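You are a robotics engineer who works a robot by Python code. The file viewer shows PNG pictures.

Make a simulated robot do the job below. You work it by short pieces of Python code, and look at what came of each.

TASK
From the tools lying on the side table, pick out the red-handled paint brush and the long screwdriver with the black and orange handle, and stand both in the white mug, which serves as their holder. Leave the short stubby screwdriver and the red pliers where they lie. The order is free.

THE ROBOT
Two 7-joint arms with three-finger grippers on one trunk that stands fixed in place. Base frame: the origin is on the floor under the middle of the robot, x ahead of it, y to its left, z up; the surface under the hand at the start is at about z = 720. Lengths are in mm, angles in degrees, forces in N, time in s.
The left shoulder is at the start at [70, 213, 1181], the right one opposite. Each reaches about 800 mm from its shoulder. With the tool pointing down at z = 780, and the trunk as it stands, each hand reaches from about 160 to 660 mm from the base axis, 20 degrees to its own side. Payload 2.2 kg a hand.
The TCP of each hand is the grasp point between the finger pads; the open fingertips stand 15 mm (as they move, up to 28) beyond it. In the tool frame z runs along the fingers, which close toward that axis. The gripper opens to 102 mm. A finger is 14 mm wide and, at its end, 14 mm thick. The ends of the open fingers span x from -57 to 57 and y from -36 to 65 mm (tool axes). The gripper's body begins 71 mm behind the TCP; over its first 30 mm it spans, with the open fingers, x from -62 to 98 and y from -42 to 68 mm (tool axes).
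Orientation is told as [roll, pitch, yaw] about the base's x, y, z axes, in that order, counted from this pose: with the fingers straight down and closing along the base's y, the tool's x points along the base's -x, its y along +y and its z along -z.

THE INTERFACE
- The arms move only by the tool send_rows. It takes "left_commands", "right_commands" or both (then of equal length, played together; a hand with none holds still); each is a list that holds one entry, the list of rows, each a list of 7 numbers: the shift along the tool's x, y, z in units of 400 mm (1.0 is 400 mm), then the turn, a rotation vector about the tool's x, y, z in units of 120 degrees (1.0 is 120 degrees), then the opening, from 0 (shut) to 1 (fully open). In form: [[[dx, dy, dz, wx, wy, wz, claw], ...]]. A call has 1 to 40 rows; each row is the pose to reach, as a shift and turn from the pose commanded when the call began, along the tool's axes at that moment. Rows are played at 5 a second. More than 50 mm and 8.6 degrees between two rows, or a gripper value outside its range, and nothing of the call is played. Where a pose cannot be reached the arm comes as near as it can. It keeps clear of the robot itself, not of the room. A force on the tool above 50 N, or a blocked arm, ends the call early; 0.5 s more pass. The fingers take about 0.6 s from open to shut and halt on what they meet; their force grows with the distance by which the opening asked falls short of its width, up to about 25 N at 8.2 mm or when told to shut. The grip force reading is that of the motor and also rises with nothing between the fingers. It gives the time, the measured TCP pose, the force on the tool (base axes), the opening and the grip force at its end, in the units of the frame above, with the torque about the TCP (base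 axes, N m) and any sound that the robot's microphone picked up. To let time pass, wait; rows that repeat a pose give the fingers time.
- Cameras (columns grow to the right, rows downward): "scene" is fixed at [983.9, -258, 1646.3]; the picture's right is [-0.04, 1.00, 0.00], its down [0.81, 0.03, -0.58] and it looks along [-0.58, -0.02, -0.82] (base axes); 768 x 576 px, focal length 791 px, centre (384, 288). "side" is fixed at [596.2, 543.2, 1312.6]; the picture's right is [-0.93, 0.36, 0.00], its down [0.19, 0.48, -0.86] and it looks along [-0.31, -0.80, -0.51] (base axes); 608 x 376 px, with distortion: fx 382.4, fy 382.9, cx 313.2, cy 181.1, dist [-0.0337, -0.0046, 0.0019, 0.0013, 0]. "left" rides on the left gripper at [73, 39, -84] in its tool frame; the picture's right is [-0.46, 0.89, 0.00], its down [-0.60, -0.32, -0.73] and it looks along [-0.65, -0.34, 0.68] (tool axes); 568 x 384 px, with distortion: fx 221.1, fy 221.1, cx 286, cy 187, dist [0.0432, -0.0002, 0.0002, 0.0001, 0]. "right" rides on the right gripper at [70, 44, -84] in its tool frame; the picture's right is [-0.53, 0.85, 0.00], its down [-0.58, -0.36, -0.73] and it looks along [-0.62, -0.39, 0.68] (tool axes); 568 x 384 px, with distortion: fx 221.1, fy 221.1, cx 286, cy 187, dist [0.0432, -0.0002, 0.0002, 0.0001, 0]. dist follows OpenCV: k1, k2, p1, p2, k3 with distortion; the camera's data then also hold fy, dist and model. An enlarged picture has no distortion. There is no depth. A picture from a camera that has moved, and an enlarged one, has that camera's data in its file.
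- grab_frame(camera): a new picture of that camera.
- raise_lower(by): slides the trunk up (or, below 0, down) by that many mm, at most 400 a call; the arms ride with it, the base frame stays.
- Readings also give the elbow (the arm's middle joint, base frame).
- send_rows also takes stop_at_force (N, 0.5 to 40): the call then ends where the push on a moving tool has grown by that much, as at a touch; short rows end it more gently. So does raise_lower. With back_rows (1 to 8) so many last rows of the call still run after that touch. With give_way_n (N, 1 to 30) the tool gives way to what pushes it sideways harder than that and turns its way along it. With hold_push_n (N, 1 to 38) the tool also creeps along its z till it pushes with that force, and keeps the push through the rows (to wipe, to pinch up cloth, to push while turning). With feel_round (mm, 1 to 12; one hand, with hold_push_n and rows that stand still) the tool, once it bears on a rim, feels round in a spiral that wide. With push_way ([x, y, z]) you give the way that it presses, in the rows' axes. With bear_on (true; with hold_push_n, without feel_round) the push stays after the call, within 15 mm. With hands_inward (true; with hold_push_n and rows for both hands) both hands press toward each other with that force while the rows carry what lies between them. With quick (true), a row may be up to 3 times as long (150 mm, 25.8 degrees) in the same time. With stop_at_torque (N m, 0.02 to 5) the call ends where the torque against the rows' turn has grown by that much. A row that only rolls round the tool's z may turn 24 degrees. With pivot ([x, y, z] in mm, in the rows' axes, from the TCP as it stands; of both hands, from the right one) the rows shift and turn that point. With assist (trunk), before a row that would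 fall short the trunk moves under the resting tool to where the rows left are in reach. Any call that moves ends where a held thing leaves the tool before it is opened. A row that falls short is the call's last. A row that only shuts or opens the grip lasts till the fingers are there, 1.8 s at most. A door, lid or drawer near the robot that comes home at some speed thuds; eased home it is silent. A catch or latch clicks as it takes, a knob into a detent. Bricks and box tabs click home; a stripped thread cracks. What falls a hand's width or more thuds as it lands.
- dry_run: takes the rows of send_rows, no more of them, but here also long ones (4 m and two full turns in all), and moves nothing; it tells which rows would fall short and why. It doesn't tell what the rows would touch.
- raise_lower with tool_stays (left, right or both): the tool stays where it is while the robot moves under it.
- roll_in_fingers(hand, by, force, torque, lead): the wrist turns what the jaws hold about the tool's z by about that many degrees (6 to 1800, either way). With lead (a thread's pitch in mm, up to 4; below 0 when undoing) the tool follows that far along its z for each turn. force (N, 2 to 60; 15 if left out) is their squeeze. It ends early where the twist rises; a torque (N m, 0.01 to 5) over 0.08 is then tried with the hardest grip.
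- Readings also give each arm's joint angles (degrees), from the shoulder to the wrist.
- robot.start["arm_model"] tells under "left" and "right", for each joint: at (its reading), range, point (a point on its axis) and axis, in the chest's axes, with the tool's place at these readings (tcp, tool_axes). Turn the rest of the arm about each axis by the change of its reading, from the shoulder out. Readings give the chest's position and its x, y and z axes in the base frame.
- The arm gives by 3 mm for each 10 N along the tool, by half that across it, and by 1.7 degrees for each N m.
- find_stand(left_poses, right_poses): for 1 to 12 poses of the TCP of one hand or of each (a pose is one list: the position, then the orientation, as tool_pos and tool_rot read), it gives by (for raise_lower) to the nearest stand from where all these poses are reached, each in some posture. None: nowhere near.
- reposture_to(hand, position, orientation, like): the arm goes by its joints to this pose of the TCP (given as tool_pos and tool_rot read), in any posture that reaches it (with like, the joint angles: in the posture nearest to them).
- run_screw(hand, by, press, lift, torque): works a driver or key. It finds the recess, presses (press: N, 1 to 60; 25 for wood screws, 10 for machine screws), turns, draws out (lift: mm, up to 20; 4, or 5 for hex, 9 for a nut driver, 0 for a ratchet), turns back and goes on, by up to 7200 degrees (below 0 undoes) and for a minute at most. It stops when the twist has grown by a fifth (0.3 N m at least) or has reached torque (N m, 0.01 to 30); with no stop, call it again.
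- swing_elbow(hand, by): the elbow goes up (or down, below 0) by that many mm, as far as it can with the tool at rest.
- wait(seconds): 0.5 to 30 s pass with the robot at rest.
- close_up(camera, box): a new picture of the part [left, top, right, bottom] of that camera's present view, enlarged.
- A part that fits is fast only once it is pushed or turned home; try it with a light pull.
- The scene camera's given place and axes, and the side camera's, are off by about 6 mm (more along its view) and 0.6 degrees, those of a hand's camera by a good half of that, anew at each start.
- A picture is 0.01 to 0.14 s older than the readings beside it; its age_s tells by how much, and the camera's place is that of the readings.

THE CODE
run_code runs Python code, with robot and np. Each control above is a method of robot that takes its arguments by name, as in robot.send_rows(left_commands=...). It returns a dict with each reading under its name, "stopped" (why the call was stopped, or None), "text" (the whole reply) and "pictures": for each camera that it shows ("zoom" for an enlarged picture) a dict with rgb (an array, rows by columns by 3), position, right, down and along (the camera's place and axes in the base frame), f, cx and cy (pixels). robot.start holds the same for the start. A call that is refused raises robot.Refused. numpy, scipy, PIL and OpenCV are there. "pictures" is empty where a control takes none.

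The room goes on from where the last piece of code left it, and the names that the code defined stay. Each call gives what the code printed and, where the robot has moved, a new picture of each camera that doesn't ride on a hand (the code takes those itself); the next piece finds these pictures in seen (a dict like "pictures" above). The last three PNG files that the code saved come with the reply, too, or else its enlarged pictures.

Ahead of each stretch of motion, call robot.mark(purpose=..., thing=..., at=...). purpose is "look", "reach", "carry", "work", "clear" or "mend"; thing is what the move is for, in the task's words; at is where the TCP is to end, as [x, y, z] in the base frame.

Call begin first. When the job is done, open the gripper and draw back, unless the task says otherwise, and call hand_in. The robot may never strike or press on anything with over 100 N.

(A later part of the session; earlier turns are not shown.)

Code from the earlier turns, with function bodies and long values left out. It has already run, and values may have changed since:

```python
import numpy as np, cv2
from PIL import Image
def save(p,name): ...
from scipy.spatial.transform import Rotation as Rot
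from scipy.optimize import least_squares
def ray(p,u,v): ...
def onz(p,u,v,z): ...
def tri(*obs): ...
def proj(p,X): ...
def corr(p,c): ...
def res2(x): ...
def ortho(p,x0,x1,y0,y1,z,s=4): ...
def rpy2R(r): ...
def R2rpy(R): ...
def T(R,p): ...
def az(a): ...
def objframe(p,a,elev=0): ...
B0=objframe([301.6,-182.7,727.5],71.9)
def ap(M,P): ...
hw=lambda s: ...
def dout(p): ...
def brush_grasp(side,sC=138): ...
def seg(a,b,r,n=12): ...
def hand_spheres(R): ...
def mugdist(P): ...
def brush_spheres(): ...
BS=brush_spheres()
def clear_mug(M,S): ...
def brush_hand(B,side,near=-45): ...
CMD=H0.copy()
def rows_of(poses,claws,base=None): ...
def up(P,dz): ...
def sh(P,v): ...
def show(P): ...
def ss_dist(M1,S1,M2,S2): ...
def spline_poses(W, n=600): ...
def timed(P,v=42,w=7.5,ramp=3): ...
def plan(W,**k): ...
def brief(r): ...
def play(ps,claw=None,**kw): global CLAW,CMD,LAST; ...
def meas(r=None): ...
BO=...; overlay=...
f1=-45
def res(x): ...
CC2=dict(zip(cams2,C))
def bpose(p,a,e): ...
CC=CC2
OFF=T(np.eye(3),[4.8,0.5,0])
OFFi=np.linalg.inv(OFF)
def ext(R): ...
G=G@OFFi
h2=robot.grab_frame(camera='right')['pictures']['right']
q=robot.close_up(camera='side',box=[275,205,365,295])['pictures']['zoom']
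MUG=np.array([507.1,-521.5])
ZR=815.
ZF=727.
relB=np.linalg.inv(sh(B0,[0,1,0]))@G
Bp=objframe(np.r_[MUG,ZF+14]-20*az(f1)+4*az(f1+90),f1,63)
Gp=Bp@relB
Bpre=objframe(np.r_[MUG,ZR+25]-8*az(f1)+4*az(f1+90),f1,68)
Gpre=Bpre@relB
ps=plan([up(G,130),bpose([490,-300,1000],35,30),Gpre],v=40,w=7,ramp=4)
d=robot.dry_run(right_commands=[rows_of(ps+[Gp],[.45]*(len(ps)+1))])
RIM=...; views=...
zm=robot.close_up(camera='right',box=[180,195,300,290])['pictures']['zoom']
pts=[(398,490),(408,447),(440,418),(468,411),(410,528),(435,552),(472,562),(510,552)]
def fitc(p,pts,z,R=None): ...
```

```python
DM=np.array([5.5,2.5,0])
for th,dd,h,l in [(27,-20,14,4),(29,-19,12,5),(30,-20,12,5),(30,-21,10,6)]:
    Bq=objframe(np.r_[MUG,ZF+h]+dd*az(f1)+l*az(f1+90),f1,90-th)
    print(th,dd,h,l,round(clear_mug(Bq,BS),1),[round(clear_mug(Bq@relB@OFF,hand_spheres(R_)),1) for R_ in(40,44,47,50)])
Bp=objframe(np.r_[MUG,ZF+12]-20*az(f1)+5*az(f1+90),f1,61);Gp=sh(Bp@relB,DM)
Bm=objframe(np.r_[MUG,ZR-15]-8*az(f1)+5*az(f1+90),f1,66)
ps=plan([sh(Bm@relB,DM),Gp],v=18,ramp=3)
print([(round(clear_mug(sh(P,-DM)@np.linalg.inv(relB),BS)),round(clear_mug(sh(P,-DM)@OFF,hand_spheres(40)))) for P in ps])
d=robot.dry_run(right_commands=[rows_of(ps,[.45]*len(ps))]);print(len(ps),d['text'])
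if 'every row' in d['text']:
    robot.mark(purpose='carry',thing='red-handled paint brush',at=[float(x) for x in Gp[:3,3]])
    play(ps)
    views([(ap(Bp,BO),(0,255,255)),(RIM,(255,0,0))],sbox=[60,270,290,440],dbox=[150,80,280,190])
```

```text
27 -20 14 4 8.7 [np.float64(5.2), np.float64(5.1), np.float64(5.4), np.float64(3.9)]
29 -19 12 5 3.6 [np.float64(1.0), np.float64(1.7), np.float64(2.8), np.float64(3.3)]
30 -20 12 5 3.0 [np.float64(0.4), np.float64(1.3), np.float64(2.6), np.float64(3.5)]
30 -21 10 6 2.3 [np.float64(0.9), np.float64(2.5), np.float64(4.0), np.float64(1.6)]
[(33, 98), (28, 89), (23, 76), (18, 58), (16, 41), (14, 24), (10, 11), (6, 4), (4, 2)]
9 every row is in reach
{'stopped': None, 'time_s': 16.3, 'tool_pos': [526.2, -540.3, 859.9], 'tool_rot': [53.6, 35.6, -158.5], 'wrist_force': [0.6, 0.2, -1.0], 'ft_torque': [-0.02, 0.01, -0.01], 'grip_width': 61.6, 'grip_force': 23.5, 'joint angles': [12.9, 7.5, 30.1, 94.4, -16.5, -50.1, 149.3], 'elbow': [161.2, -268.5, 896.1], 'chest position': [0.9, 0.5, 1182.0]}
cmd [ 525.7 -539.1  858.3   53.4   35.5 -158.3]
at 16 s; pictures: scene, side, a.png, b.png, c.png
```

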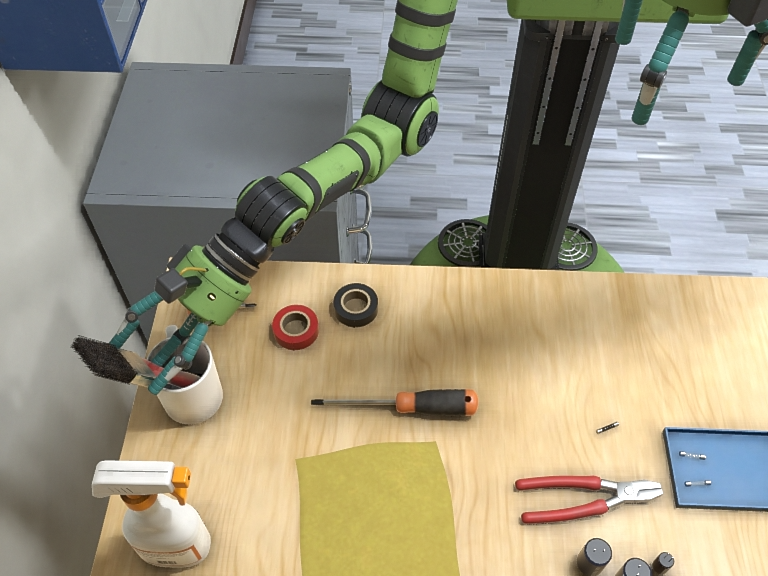

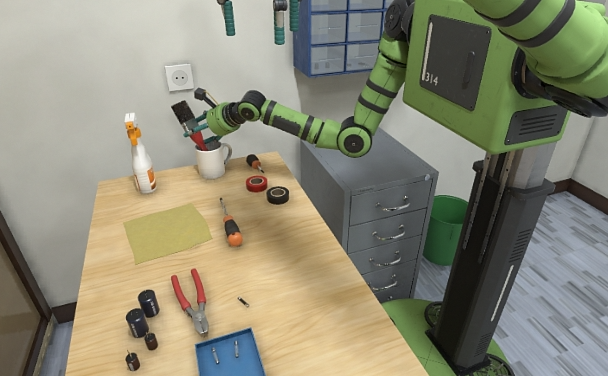

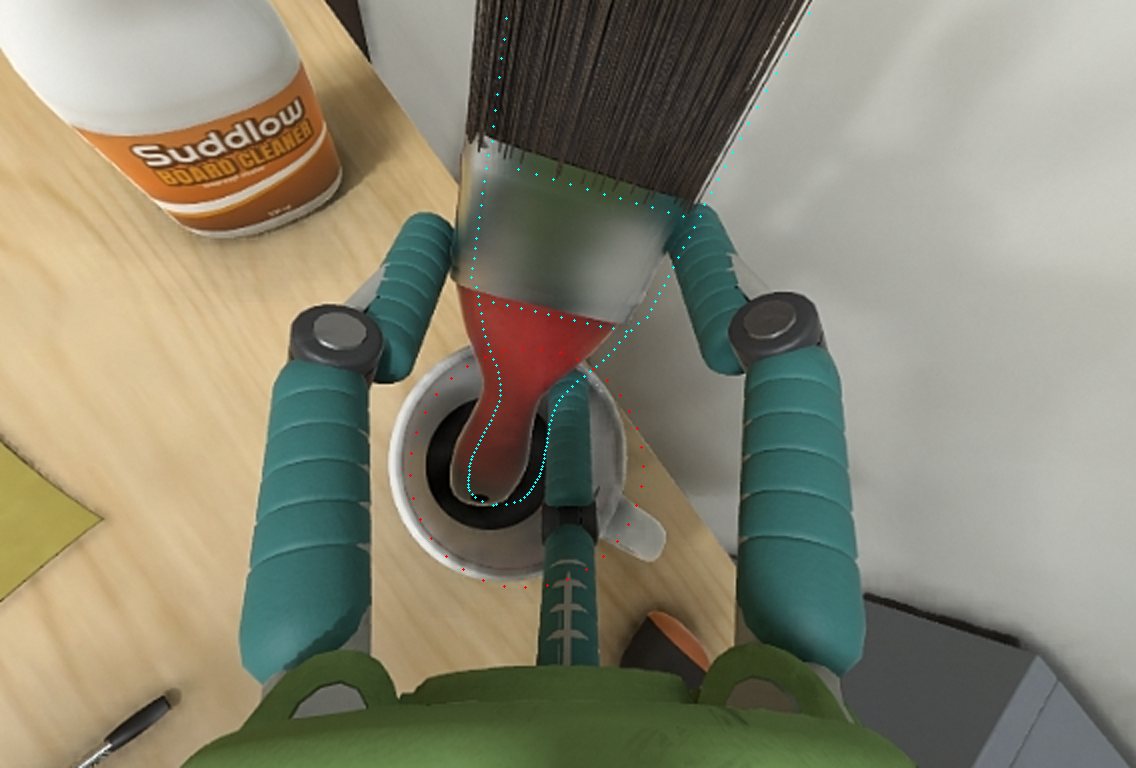

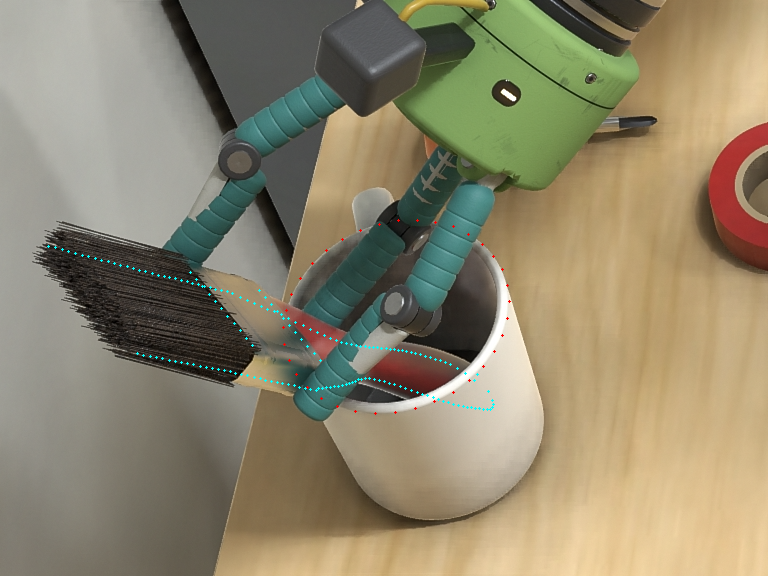

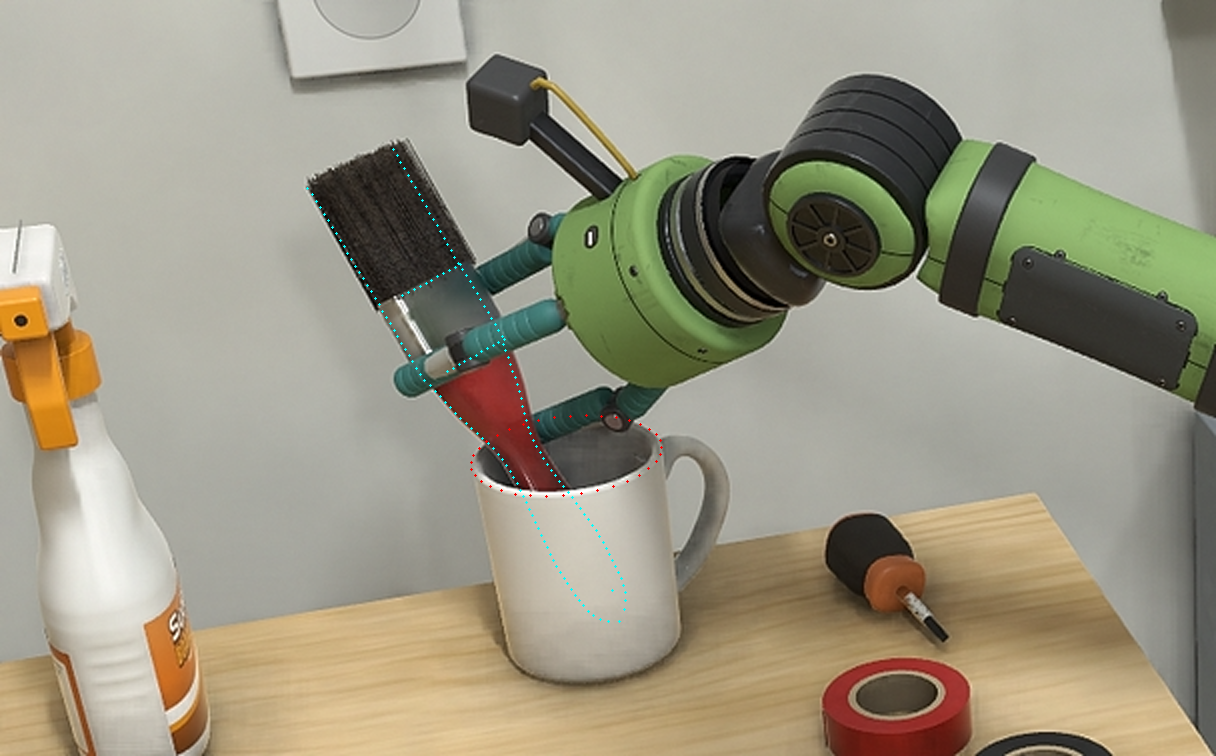

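```python
D0=objframe([507.6,-368.2,723.5],90,3.6)
pg=ap(D0,[172,0,0])[0]
G2=T(rpy2R([0,0,-31.5]),[pg[0]+7.2,pg[1],751.5])@OFFi
back=-CMD[:3,2]
W=[sh(CMD,back*35+[0,0,3]),sh(CMD,back*75+[0,10,15]),up(G2,190),up(G2,65)]
ps=plan(W,v=40,w=7.5,ramp=5)
print([round(clear_mug(sh(P,-DM)@OFF,hand_spheres(46))) for P in ps])
d=robot.dry_run(right_commands=[rows_of(ps+[G2],[.75]*(len(ps)+1))]);print(len(ps),d['text'])
if 'every row' in d['text']:
    robot.mark(purpose='clear',thing='red-handled paint brush',at=[float(x) for x in W[1][:3,3]])
    p1=plan(W[:2],v=26,ramp=3)
    play([CMD]*3+p1,[.68,.75,.75]+[.75]*len(p1));print(LAST['text'][-200:])
    views([(RIM,(255,0,0))],sbox=[60,270,290,440],dbox=[150,80,280,190])
```

```text
[8, 15, 20, 29, 38, 47, 56, 64, 74, 83, 93, 103, 113, 123, 134, 144, 155, 165, 176, 187, 198, 208, 218, 226, 231, 230, 229, 228]
28 every row is in reach
{'stopped': None, 'time_s': 19.2, 'tool_pos': [478.3, -482.7, 910.2], 'tool_rot': [53.5, 35.4, -158.5], 'wrist_force': [-0.7, -0.4, 0.0], 'ft_torque': [-0.04, 0.03, 0.03], 'grip_width': 74.0, 'grip_force': 0.1, 'joint angles': [6.4, 0.7, 27.7, 117.2, -18.5, -64.0, 146.5], 'elbow': [127.8, -231.2, 883.9], 'chest position': [0.6, 0.7, 1182.4]}
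cmd [ 479.4 -482.7  909.6   53.4   35.5 -158.3]
urn about the tool's z of: [40.0, -360.0]
trunk travel left (down, up): [-719.0, 221.0]
chest position: [0.6, 0.7, 1182.4]
chest axes: [[1.0, 0.0, 0.0001], [0.0, 1.0, -0.0001], [-0.0001, 0.0001, 1.0]]
at 19 s; pictures: scene, side, a.png, b.png, c.png
```

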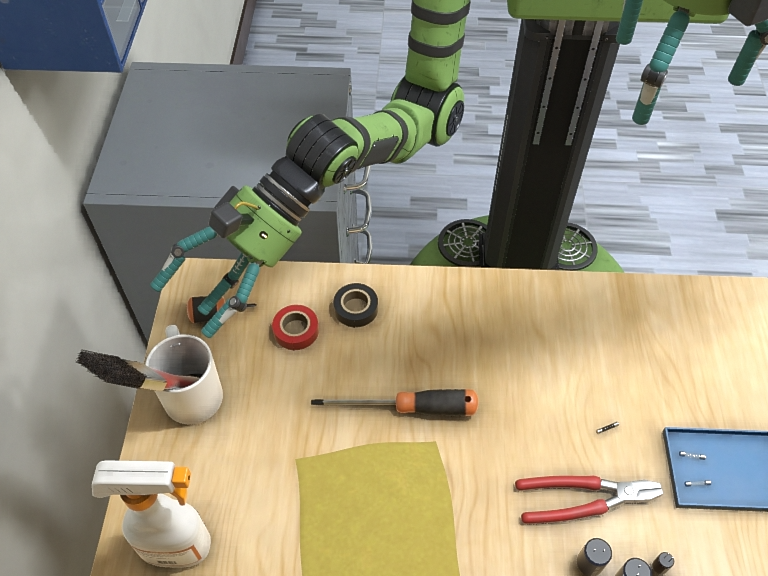

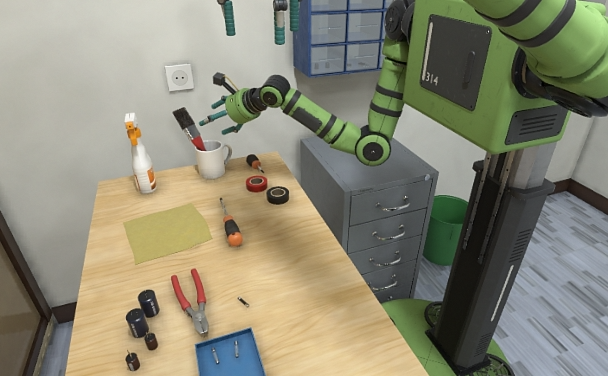

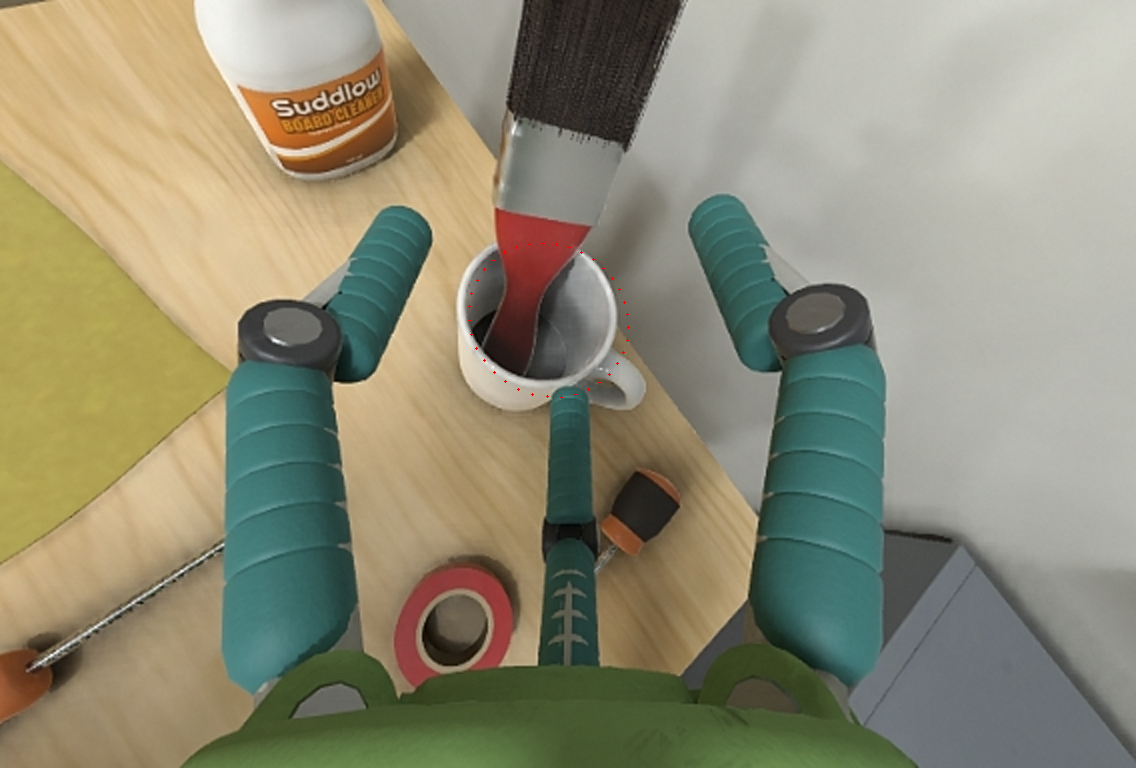

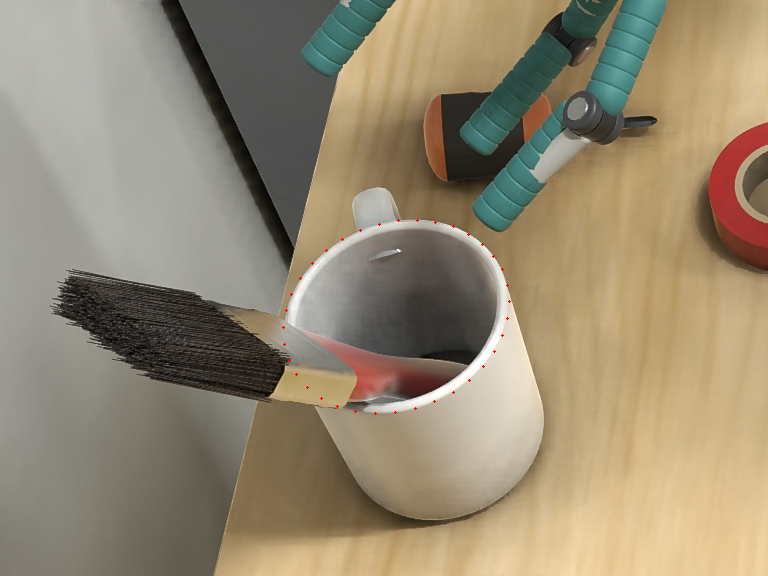

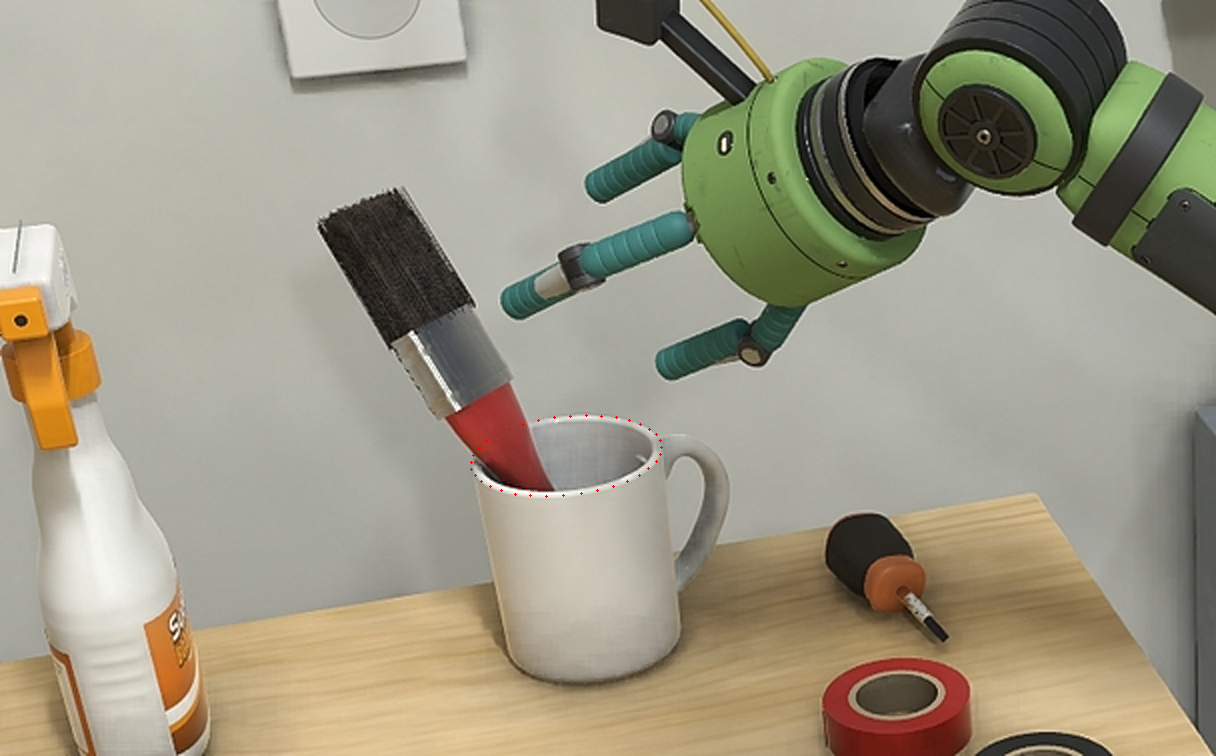

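```python
x,_=fitc(vh,np.array([(457,310),(466,270),(494,244),(470,358),(505,387),(545,395),(590,377),(618,322),(608,278)])/2,ZR);print(x)
vhc=dict(vh);vhc['position']=vh['position']-np.r_[x[:2]-MUG,0]
ob=[(vhc,544/2,216/2,[131,0,7.5]),(vhc,571/2,132/2,[167,0,7.5]),(vhc,493/2,205/2,[131,26,0]),(vhc,596/2,227/2,[131,-26,2]),(vd,361/2,205/2,[224,0,0]),(vd,441/2,418/2,[131,26,0]),(vd,393/2,346/2,[167,26,0]),(vd,483/2,396/2,[131,0,7.5]),(vs,353,392,[131,26,0]),(vs,278,383,[167,26,0])]
def mk(x): return T(Rot.from_rotvec(x[3:]).as_matrix()@Bp[:3,:3],Bp[:3,3]+x[:3])
r=least_squares(lambda x:np.concatenate([proj(p,ap(mk(x),P))[0]-[u,v] for p,u,v,P in ob]),np.zeros(6));Br=mk(r.x)
print(r.fun,'end rel',Br[:3,3]-np.r_[MUG,ZF],'lean',np.degrees(np.arccos(Br[2,0])),'az',np.degrees(np.arctan2(Br[1,0],Br[0,0])),np.round(Br[:3,1],2).tolist())
sets=[(ap(Br,BO),(0,255,255)),(RIM,(255,0,0))]
overlay(vhc,sets,'a.png');overlay(vs,sets,'b.png',1)
# top view of brush in the mug
im=np.full((700,700,3),255,np.uint8);cv2.circle(im,(350,350),36*5,(0,0,0),1)
for P in ap(Br,BS[:,:3]):
    c=int(np.clip((P[2]-ZF)/180,0,1)*255);cv2.circle(im,(int(350+5*(P[1]-MUG[1])),int(350+5*(P[0]-MUG[0]))),35,(255-c,c if P[2]>ZR else 0,c),1)
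Image.fromarray(im).save('c.png')
```

```text
[ 512.1 -518.3   41.3]
[ 1.8  2.7  1.1  3.2 -2.2 -1.2 -1.  -1.  -2.6  1.3  1.2 -2.4  2.2 -4.
  1.5 -2.  -0.8  2.7  1.   0.2] end rel [-11.8  33.4   0.5] lean 33.23963749178151 az -50.40767349916049 [0.53, 0.82, 0.19]
at 19 s; pictures: a.png, b.png, c.png
```

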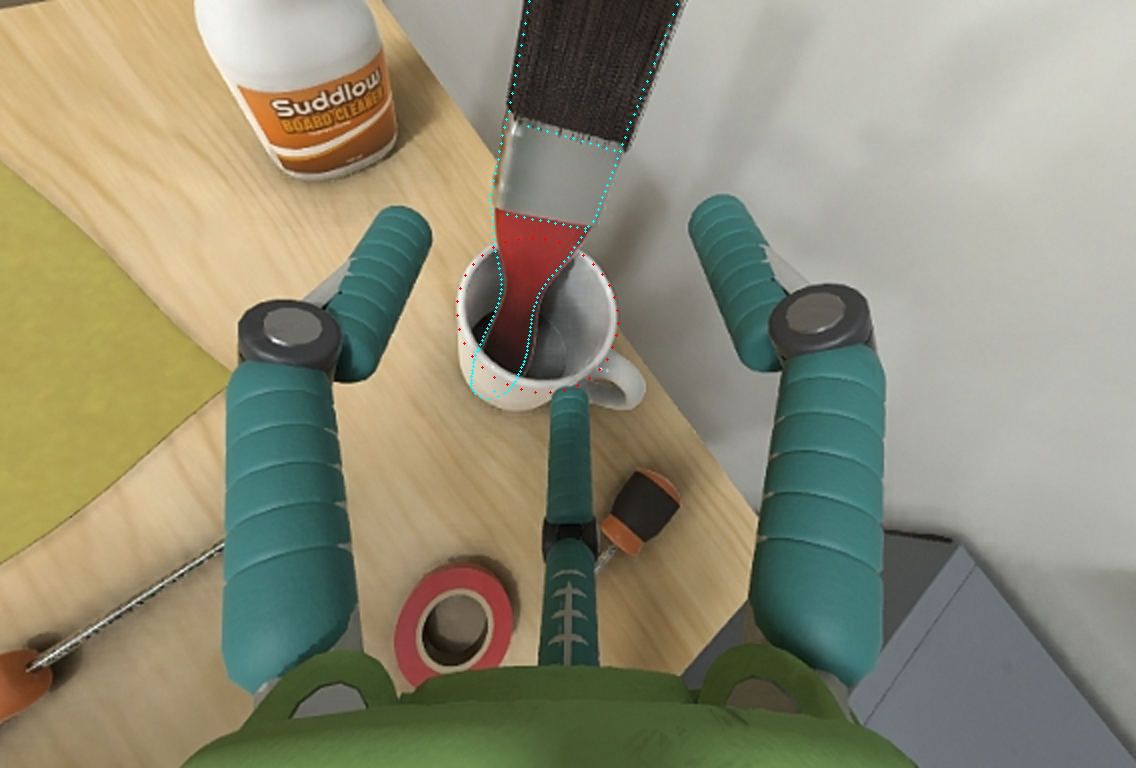

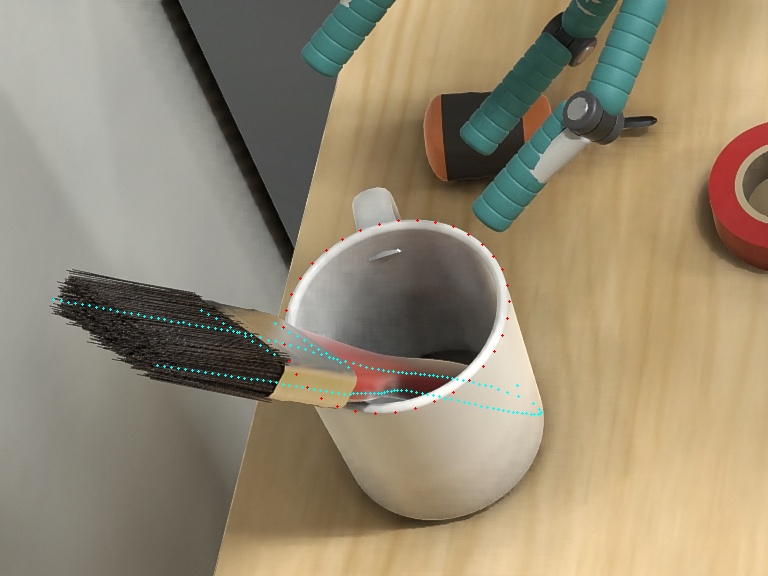

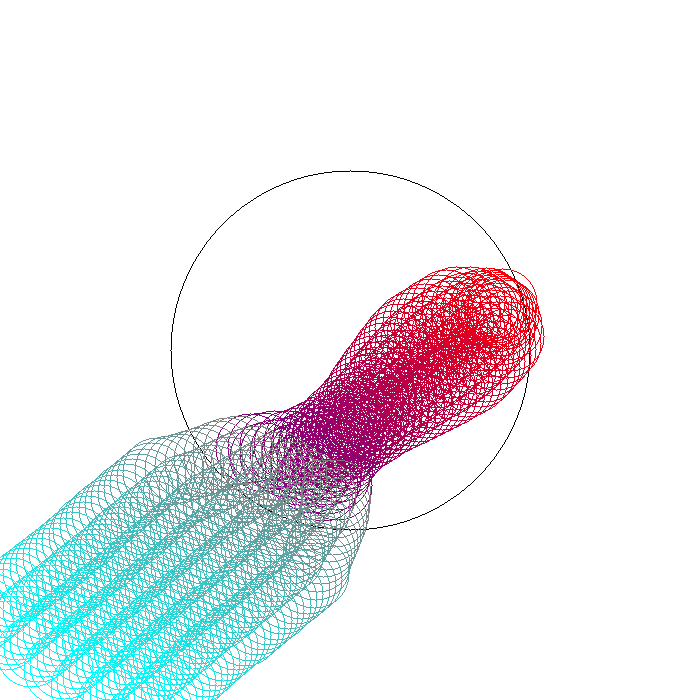

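```python
def rr(x):
    M=mk(x);S=ap(M,BS[:,:3]);low=S[:,2]<ZF+20
    return np.r_[np.concatenate([proj(p,ap(M,P))[0]-[u,v] for p,u,v,P in ob]),3*(np.hypot(*(S[low,:2]-MUG).T).max()+7-34.5),3*(S[:,2].min()-7-ZF)]
r=least_squares(rr,r.x);Br=mk(r.x)
print(r.fun,'end rel',Br[:3,3]-np.r_[MUG,ZF],'lean',np.degrees(np.arccos(Br[2,0])),'az',np.degrees(np.arctan2(Br[1,0],Br[0,0])),clear_mug(Br,BS))
SS=np.array([(s,0,0,3.2) for s in np.arange(2,112,3)]+[(s,0,0,np.interp(s,[120,135,160,205],[14,13,17,17])) for s in np.arange(120,204,4)]+[(114,*(az(a)[:2]*10),3) for a in range(0,360,30)])
relD=np.linalg.inv(D0)@G2
for f2 in (20,30,40,50,60):
    out=[]
    for l in range(0,26,2):
        dd=-np.sqrt(29**2-l*l)
        for th in range(36,15,-1):
            D=objframe(np.r_[MUG,ZF+3]+dd*az(f2)+l*az(f2+90),f2,90-th)
            if clear_mug(D,SS)>2.5:break
        out.append((l,th,round(ss_dist(D,SS,Br,BS)),round(ss_dist(D@relD@OFF,hand_spheres(40),Br,BS))))
    print(f2,out)
ps=plan([sh(up(G2,175),[-15,-40,0]),up(G2,65)],v=40,w=7.5,ramp=3)
d=robot.dry_run(right_commands=[rows_of(ps+[G2],[.75]*(len(ps)+1))]);print(len(ps),d['text'])
cl=min(ss_dist(P@OFF,hand_spheres(46),Br,BS) for P in ps);print(cl)
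if 'every row' in d['text'] and cl>20:
    robot.mark(purpose='reach',thing='long screwdriver with the black and orange handle',at=[float(x) for x in G2[:3,3]])
    play(ps)
    sw=lambda s:np.interp(s,[0,110,111,118,133,145,160,200,210,216],[3,3,10,12.5,11.7,14,15.3,15.5,13,3])
    s_=np.arange(0,217,3.)
    DO=np.vstack([np.c_[s_,sg*sw(s_),0*s_] for sg in(1,-1,0)]+[[[203,0,15]]])
    fl=np.vstack([az(a)*45.7+[0,0,ext(45.7)-k] for a in(90,210,330) for k in range(0,50,5)])
    views([(ap(D0,DO),(0,255,255)),(ap(CMD@OFF,fl),(255,0,0))],sbox=[300,310,520,450],dbox=[180,165,290,255])
```

```text
[ 2.5  2.2  0.6  2.  -1.7 -1.4  0.7 -1.9 -3.4 -0.4  1.1 -2.7  1.7 -4.1
  1.7 -3.6 -2.3  2.5  2.6  0.5  1.6 -2.2] end rel [-13.8  28.4   0.3] lean 31.969347490781995 az -47.12280017773723 0.4256431196659589
20 [(0, 32, -7, -13), (2, 32, -6, -13), (4, 32, -5, -11), (6, 32, -4, -10), (8, 32, -4, -8), (10, 32, -4, -6), (12, 32, -3, -4), (14, 31, -3, -2), (16, 30, -2, 0), (18, 29, -2, 2), (20, 27, -2, 4), (22, 25, -2, 7), (24, 22, -2, 10)]
30 [(0, 32, -6, -8), (2, 32, -5, -6), (4, 32, -5, -4), (6, 32, -4, -3), (8, 32, -3, -1), (10, 32, -3, 1), (12, 32, -2, 3), (14, 31, -1, 5), (16, 30, -1, 7), (18, 29, 0, 9), (20, 27, 0, 11), (22, 25, 0, 13), (24, 22, 0, 16)]
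40 [(0, 32, -6, -1), (2, 32, -5, 0), (4, 32, -4, 2), (6, 32, -3, 4), (8, 32, -3, 6), (10, 32, -2, 7), (12, 32, -1, 9), (14, 31, 0, 11), (16, 30, 0, 13), (18, 29, 1, 15), (20, 27, 2, 17), (22, 25, 2, 19), (24, 22, 2, 21)]
50 [(0, 32, -6, 0), (2, 32, -5, 1), (4, 32, -4, 2), (6, 32, -3, 3), (8, 32, -2, 5), (10, 32, -1, 6), (12, 32, 0, 7), (14, 31, 1, 9), (16, 30, 2, 11), (18, 29, 2, 13), (20, 27, 4, 16), (22, 25, 4, 19), (24, 22, 5, 23)]
60 [(0, 32, -6, -4), (2, 32, -5, -3), (4, 32, -4, -2), (6, 32, -2, -1), (8, 32, -1, 0), (10, 32, 0, 1), (12, 32, 0, 3), (14, 31, 2, 4), (16, 30, 3, 5), (18, 29, 4, 7), (20, 27, 5, 8), (22, 25, 6, 10), (24, 22, 7, 13)]
24 every row is in reach
78.25951317611296
{'stopped': None, 'time_s': 24.6, 'tool_pos': [517.8, -199.2, 817.0], 'tool_rot': [0.0, 0.0, -31.5], 'wrist_force': [0.5, -0.1, 0.1], 'ft_torque': [0.0, 0.0, -0.01], 'grip_width': 74.0, 'grip_force': 0.1, 'joint angles': [42.7, 27.0, -41.5, 83.1, 45.6, -101.8, 64.5], 'elbow': [272.8, -333.8, 992.8], 'chest position': [0.1, 0.4, 1181.7]}
cmd [ 518.6 -199.5  816.5    0.     0.   -31.5]
at 25 s; pictures: scene, side, a.png, b.png, c.png
```

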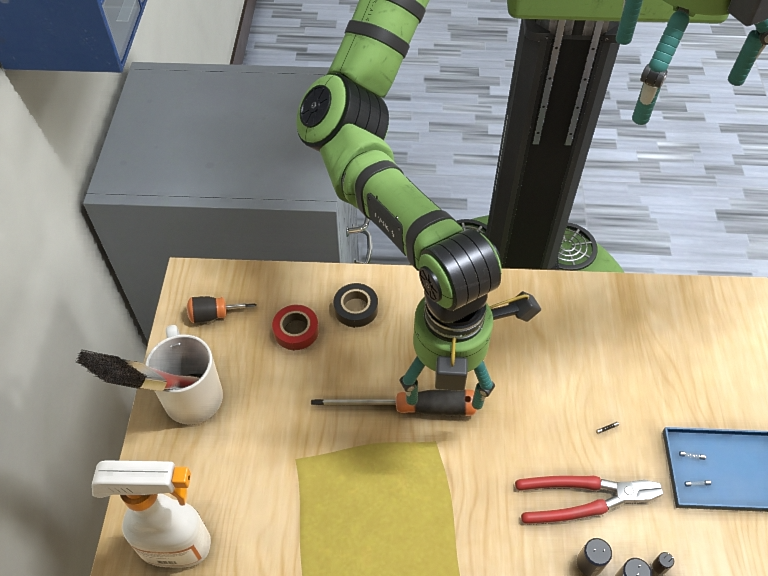

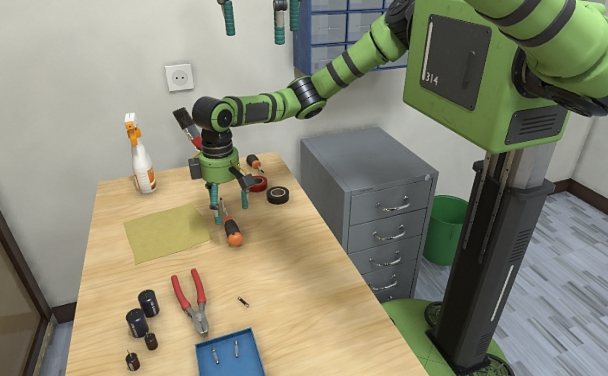

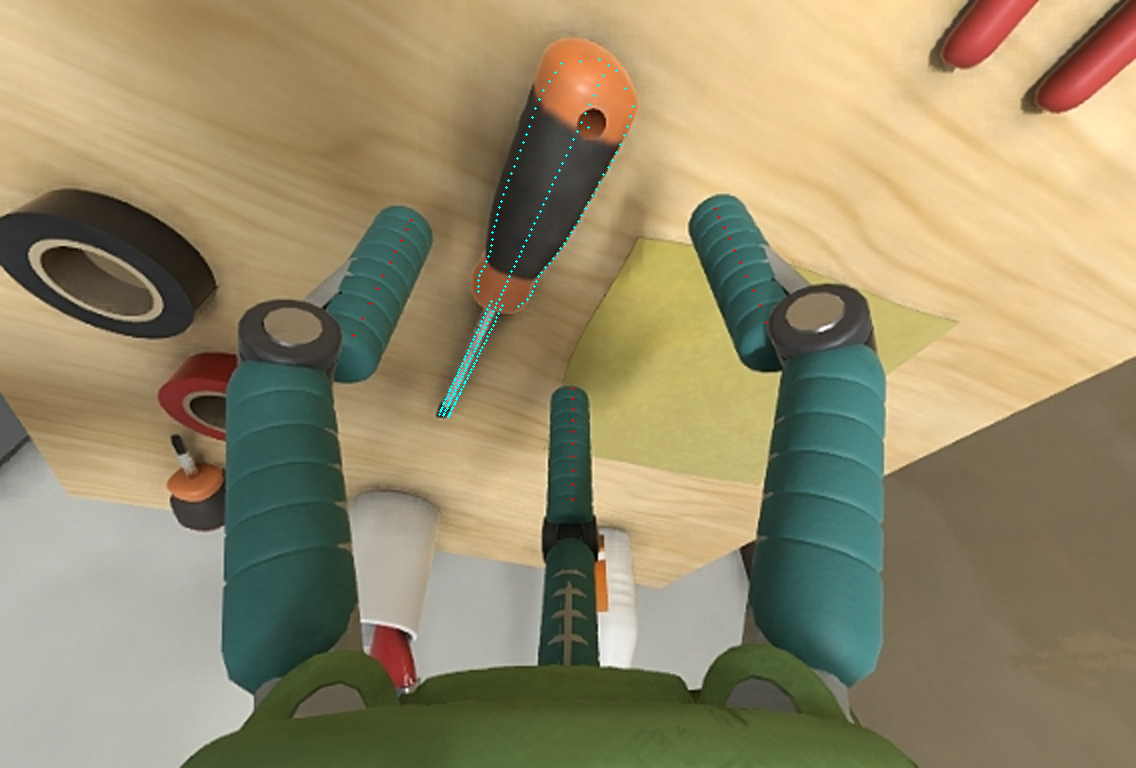

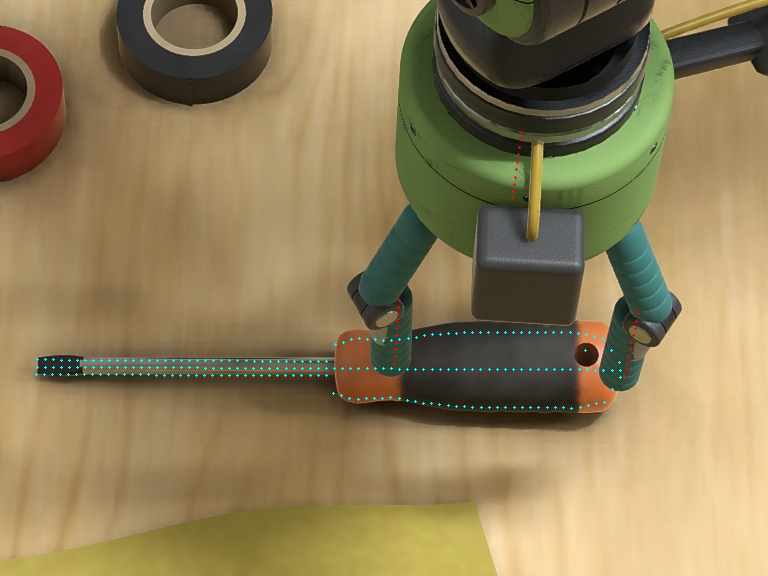

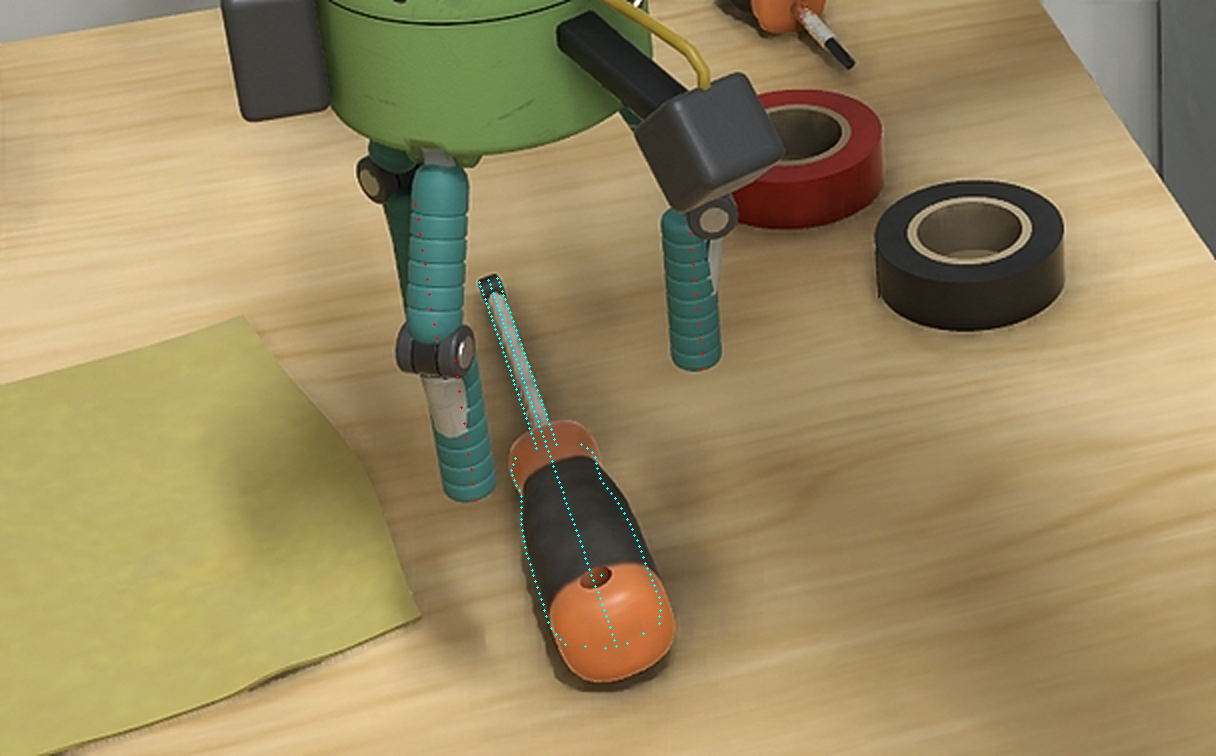

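```python
G2=sh(G2,[-1.5,1,-0.5])
def sdpose(tip,f,th,roll): return objframe(tip,f,90-th)@T(Rot.from_euler('x',-roll,degrees=True).as_matrix(),[0,0,0])
def sdplan(f2,roll,l=18,th=29):
    dd=-np.sqrt(28**2-l*l)
    Dp=sdpose(np.r_[MUG,ZF+3]+dd*az(f2)+l*az(f2+90),f2,th,roll)
    Dm=sdpose(np.r_[MUG,ZF+50]-12*az(f2)+(l-2)*az(f2+90),f2,20,roll)
    Dpre=sdpose(np.r_[MUG,ZR+20]-3*az(f2)+(l-3)*az(f2+90),f2,22,roll)
    return Dpre,Dm,Dp
for f2,roll in ((55,20),(60,25),(65,30),(70,35)):
    Ds=sdplan(f2,roll);Hs=[D@relD for D in Ds]
    p1=timed(spline_poses([G2,up(G2,150),sh(Hs[0],[0,130,25]),Hs[0]]),v=40,w=7,ramp=4);p2=timed(spline_poses(Hs),v=18)
    f=lambda ps:np.array([[clear_mug(P@np.linalg.inv(relD),SS),ss_dist(P@np.linalg.inv(relD),SS,Br,BS),ss_dist(P@OFF,hand_spheres(40),Br,BS)] for P in ps]).min(0)
    print(f2,roll,show(Hs[2]),np.round(Hs[2][:3,2],2).tolist(),f(p1),f(p2),len(p1),len(p2))
    al=[G2]+p1+p2+[sh(Hs[2],-70*Hs[2][:3,2])]
    print(robot.dry_run(right_commands=[rows_of(al,[.3]*len(al))])['text'])
robot.mark(purpose='reach',thing='long screwdriver with the black and orange handle',at=[float(x) for x in G2[:3,3]])
ps=plan([up(G2,25),G2],v=22,ramp=2)
play(ps+[G2]*4,[.75]*len(ps)+[.57,.43,.25,.25])
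views([(ap(D0,DO),(0,255,255))],sbox=[300,310,520,450],dbox=[180,165,290,255])
```

```text
55 20 [ 520.9 -478.1  888.6   57.7   17.4  -69.1] [0.73, 0.45, -0.51] [23.3 36.5 80.6] [ 1.7  2.3 25.7] 19 10
every row is in reach
60 25 [ 515.4 -476.4  888.7   59.2   15.5  -68.1] [0.75, 0.45, -0.49] [23.5 36.4 84. ] [ 1.7  3.  28.6] 19 10
every row is in reach
65 30 [ 509.8 -475.2  888.8   60.8   13.6  -67. ] [0.76, 0.45, -0.47] [23.7 36.2 87.2] [ 1.7  3.7 31.5] 19 10
every row is in reach
70 35 [ 504.1 -474.5  888.8   62.5   11.9  -66. ] [0.77, 0.45, -0.45] [24.  35.9 90.3] [ 1.7  4.3 34.2] 19 10
every row is in reach
{'stopped': None, 'time_s': 27.6, 'tool_pos': [516.1, -198.8, 750.9], 'tool_rot': [-0.1, 0.1, -31.5], 'wrist_force': [-0.9, -0.8, 0.8], 'mean force': [0.21, -0.58, 0.37], 'ft_torque': [-0.02, 0.02, -0.02], 'grip_width': 41.9, 'grip_force': 24.9, 'joint angles': [39.1, 24.5, -43.5, 74.4, 41.9, -92.1, 61.1], 'elbow': [264.9, -320.9, 974.4], 'chest position': [-0.0, 0.3, 1181.7]}
cmd [ 517.1 -198.5  751.     0.     0.   -31.5]
at 28 s; pictures: scene, side, a.png, b.png, c.png
```

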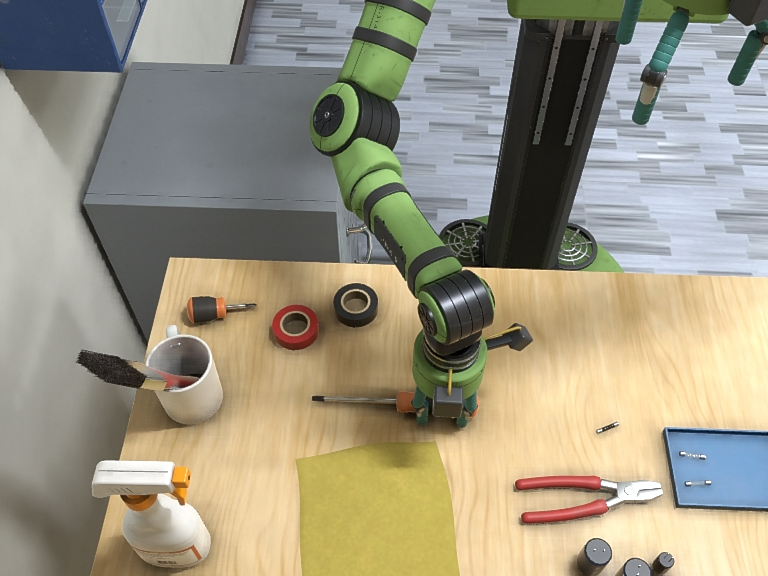

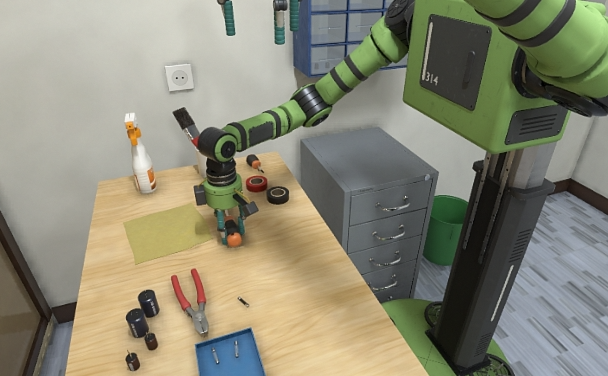

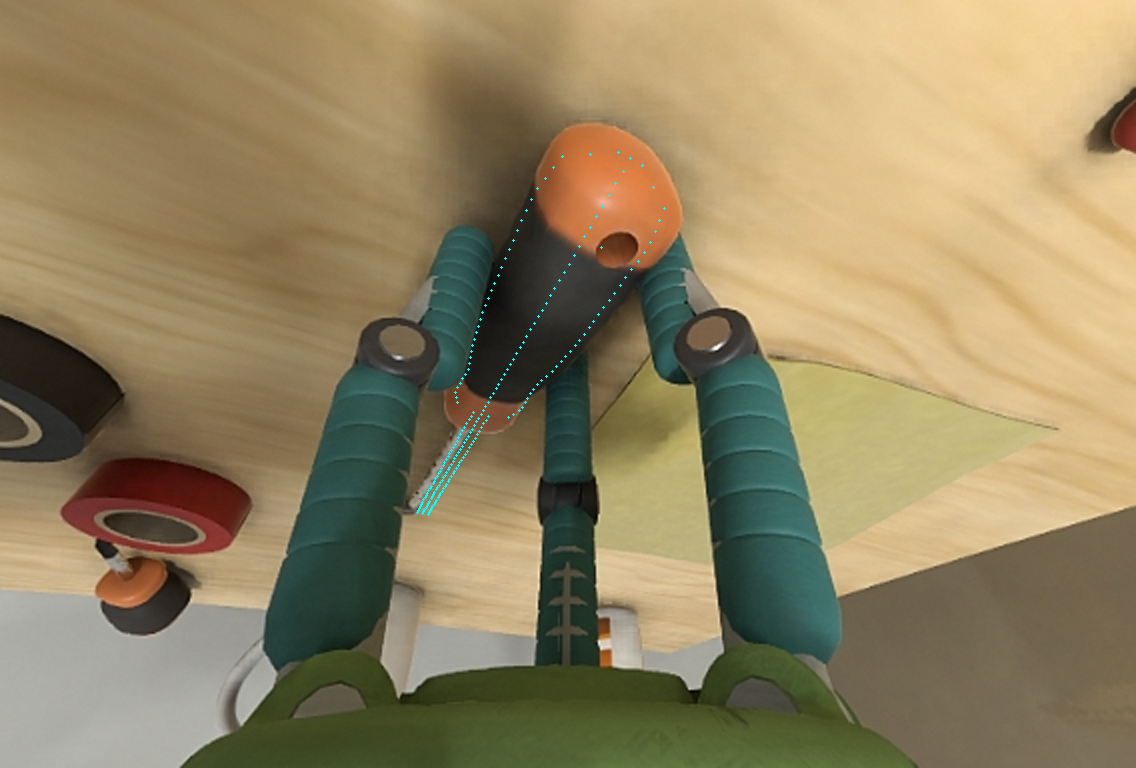

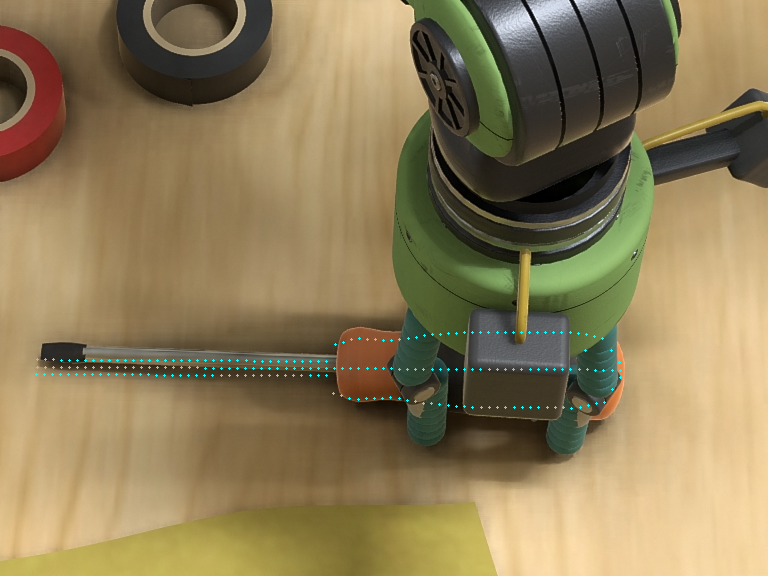

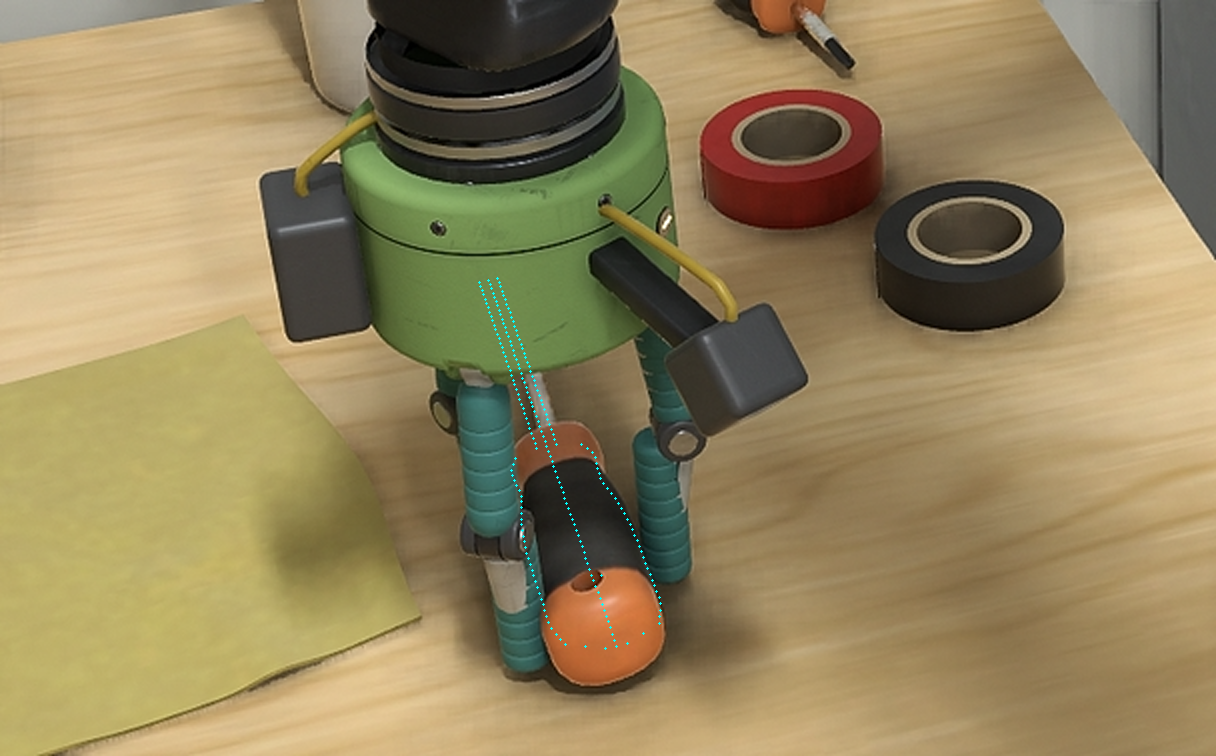

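```python
tp=onz(vs,41,352,723.5);print(tp)
D1=objframe(tp,87.7,3.6);relD=np.linalg.inv(D1)@sh(G2,[1.5,-1,.5])
Ds=sdplan(62,27);DM=np.array([2,2,0.]);Hs=[sh(D@relD,DM) for D in Ds]
p1=plan([up(G2,150),sh(Hs[0],[0,130,25]),Hs[0]],v=40,w=7,ramp=4)
d=robot.dry_run(right_commands=[rows_of(p1+Hs[1:],[.25]*(len(p1)+2))]);print(d['text'],f(p1),[round((P@np.linalg.inv(relD))[2,3]) for P in p1])
if 'every row' in d['text']:
    robot.mark(purpose='carry',thing='long screwdriver with the black and orange handle',at=[float(x) for x in Hs[2][:3,3]])
    play(p1)
    views([(ap(Ds[0],DO),(0,255,255)),(RIM,(255,0,0)),(ap(Br,BO),(255,255,0))],sbox=[60,250,300,440],dbox=[150,60,290,190])
```

```text
[ 501.4 -367.1  723.5]
every row is in reach [23.4 35.7 85.2] [731, 746, 767, 794, 821, 840, 849, 852, 852, 850, 848, 847, 847, 847, 845, 842, 839, 836, 835]
{'stopped': None, 'time_s': 31.9, 'tool_pos': [515.8, -477.6, 1000.2], 'tool_rot': [66.0, 17.0, -64.8], 'wrist_force': [-0.4, 0.3, -1.1], 'ft_torque': [0.01, 0.02, -0.02], 'grip_width': 41.9, 'grip_force': 24.7, 'joint angles': [9.1, 47.1, 29.7, 82.5, 93.1, -75.2, 52.8], 'elbow': [123.0, -444.8, 990.5], 'chest position': [0.2, 0.2, 1181.4]}
cmd [ 516.7 -476.3  999.9   65.8   17.   -65. ]
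at 32 s; pictures: scene, side, a.png, b.png, c.png
```

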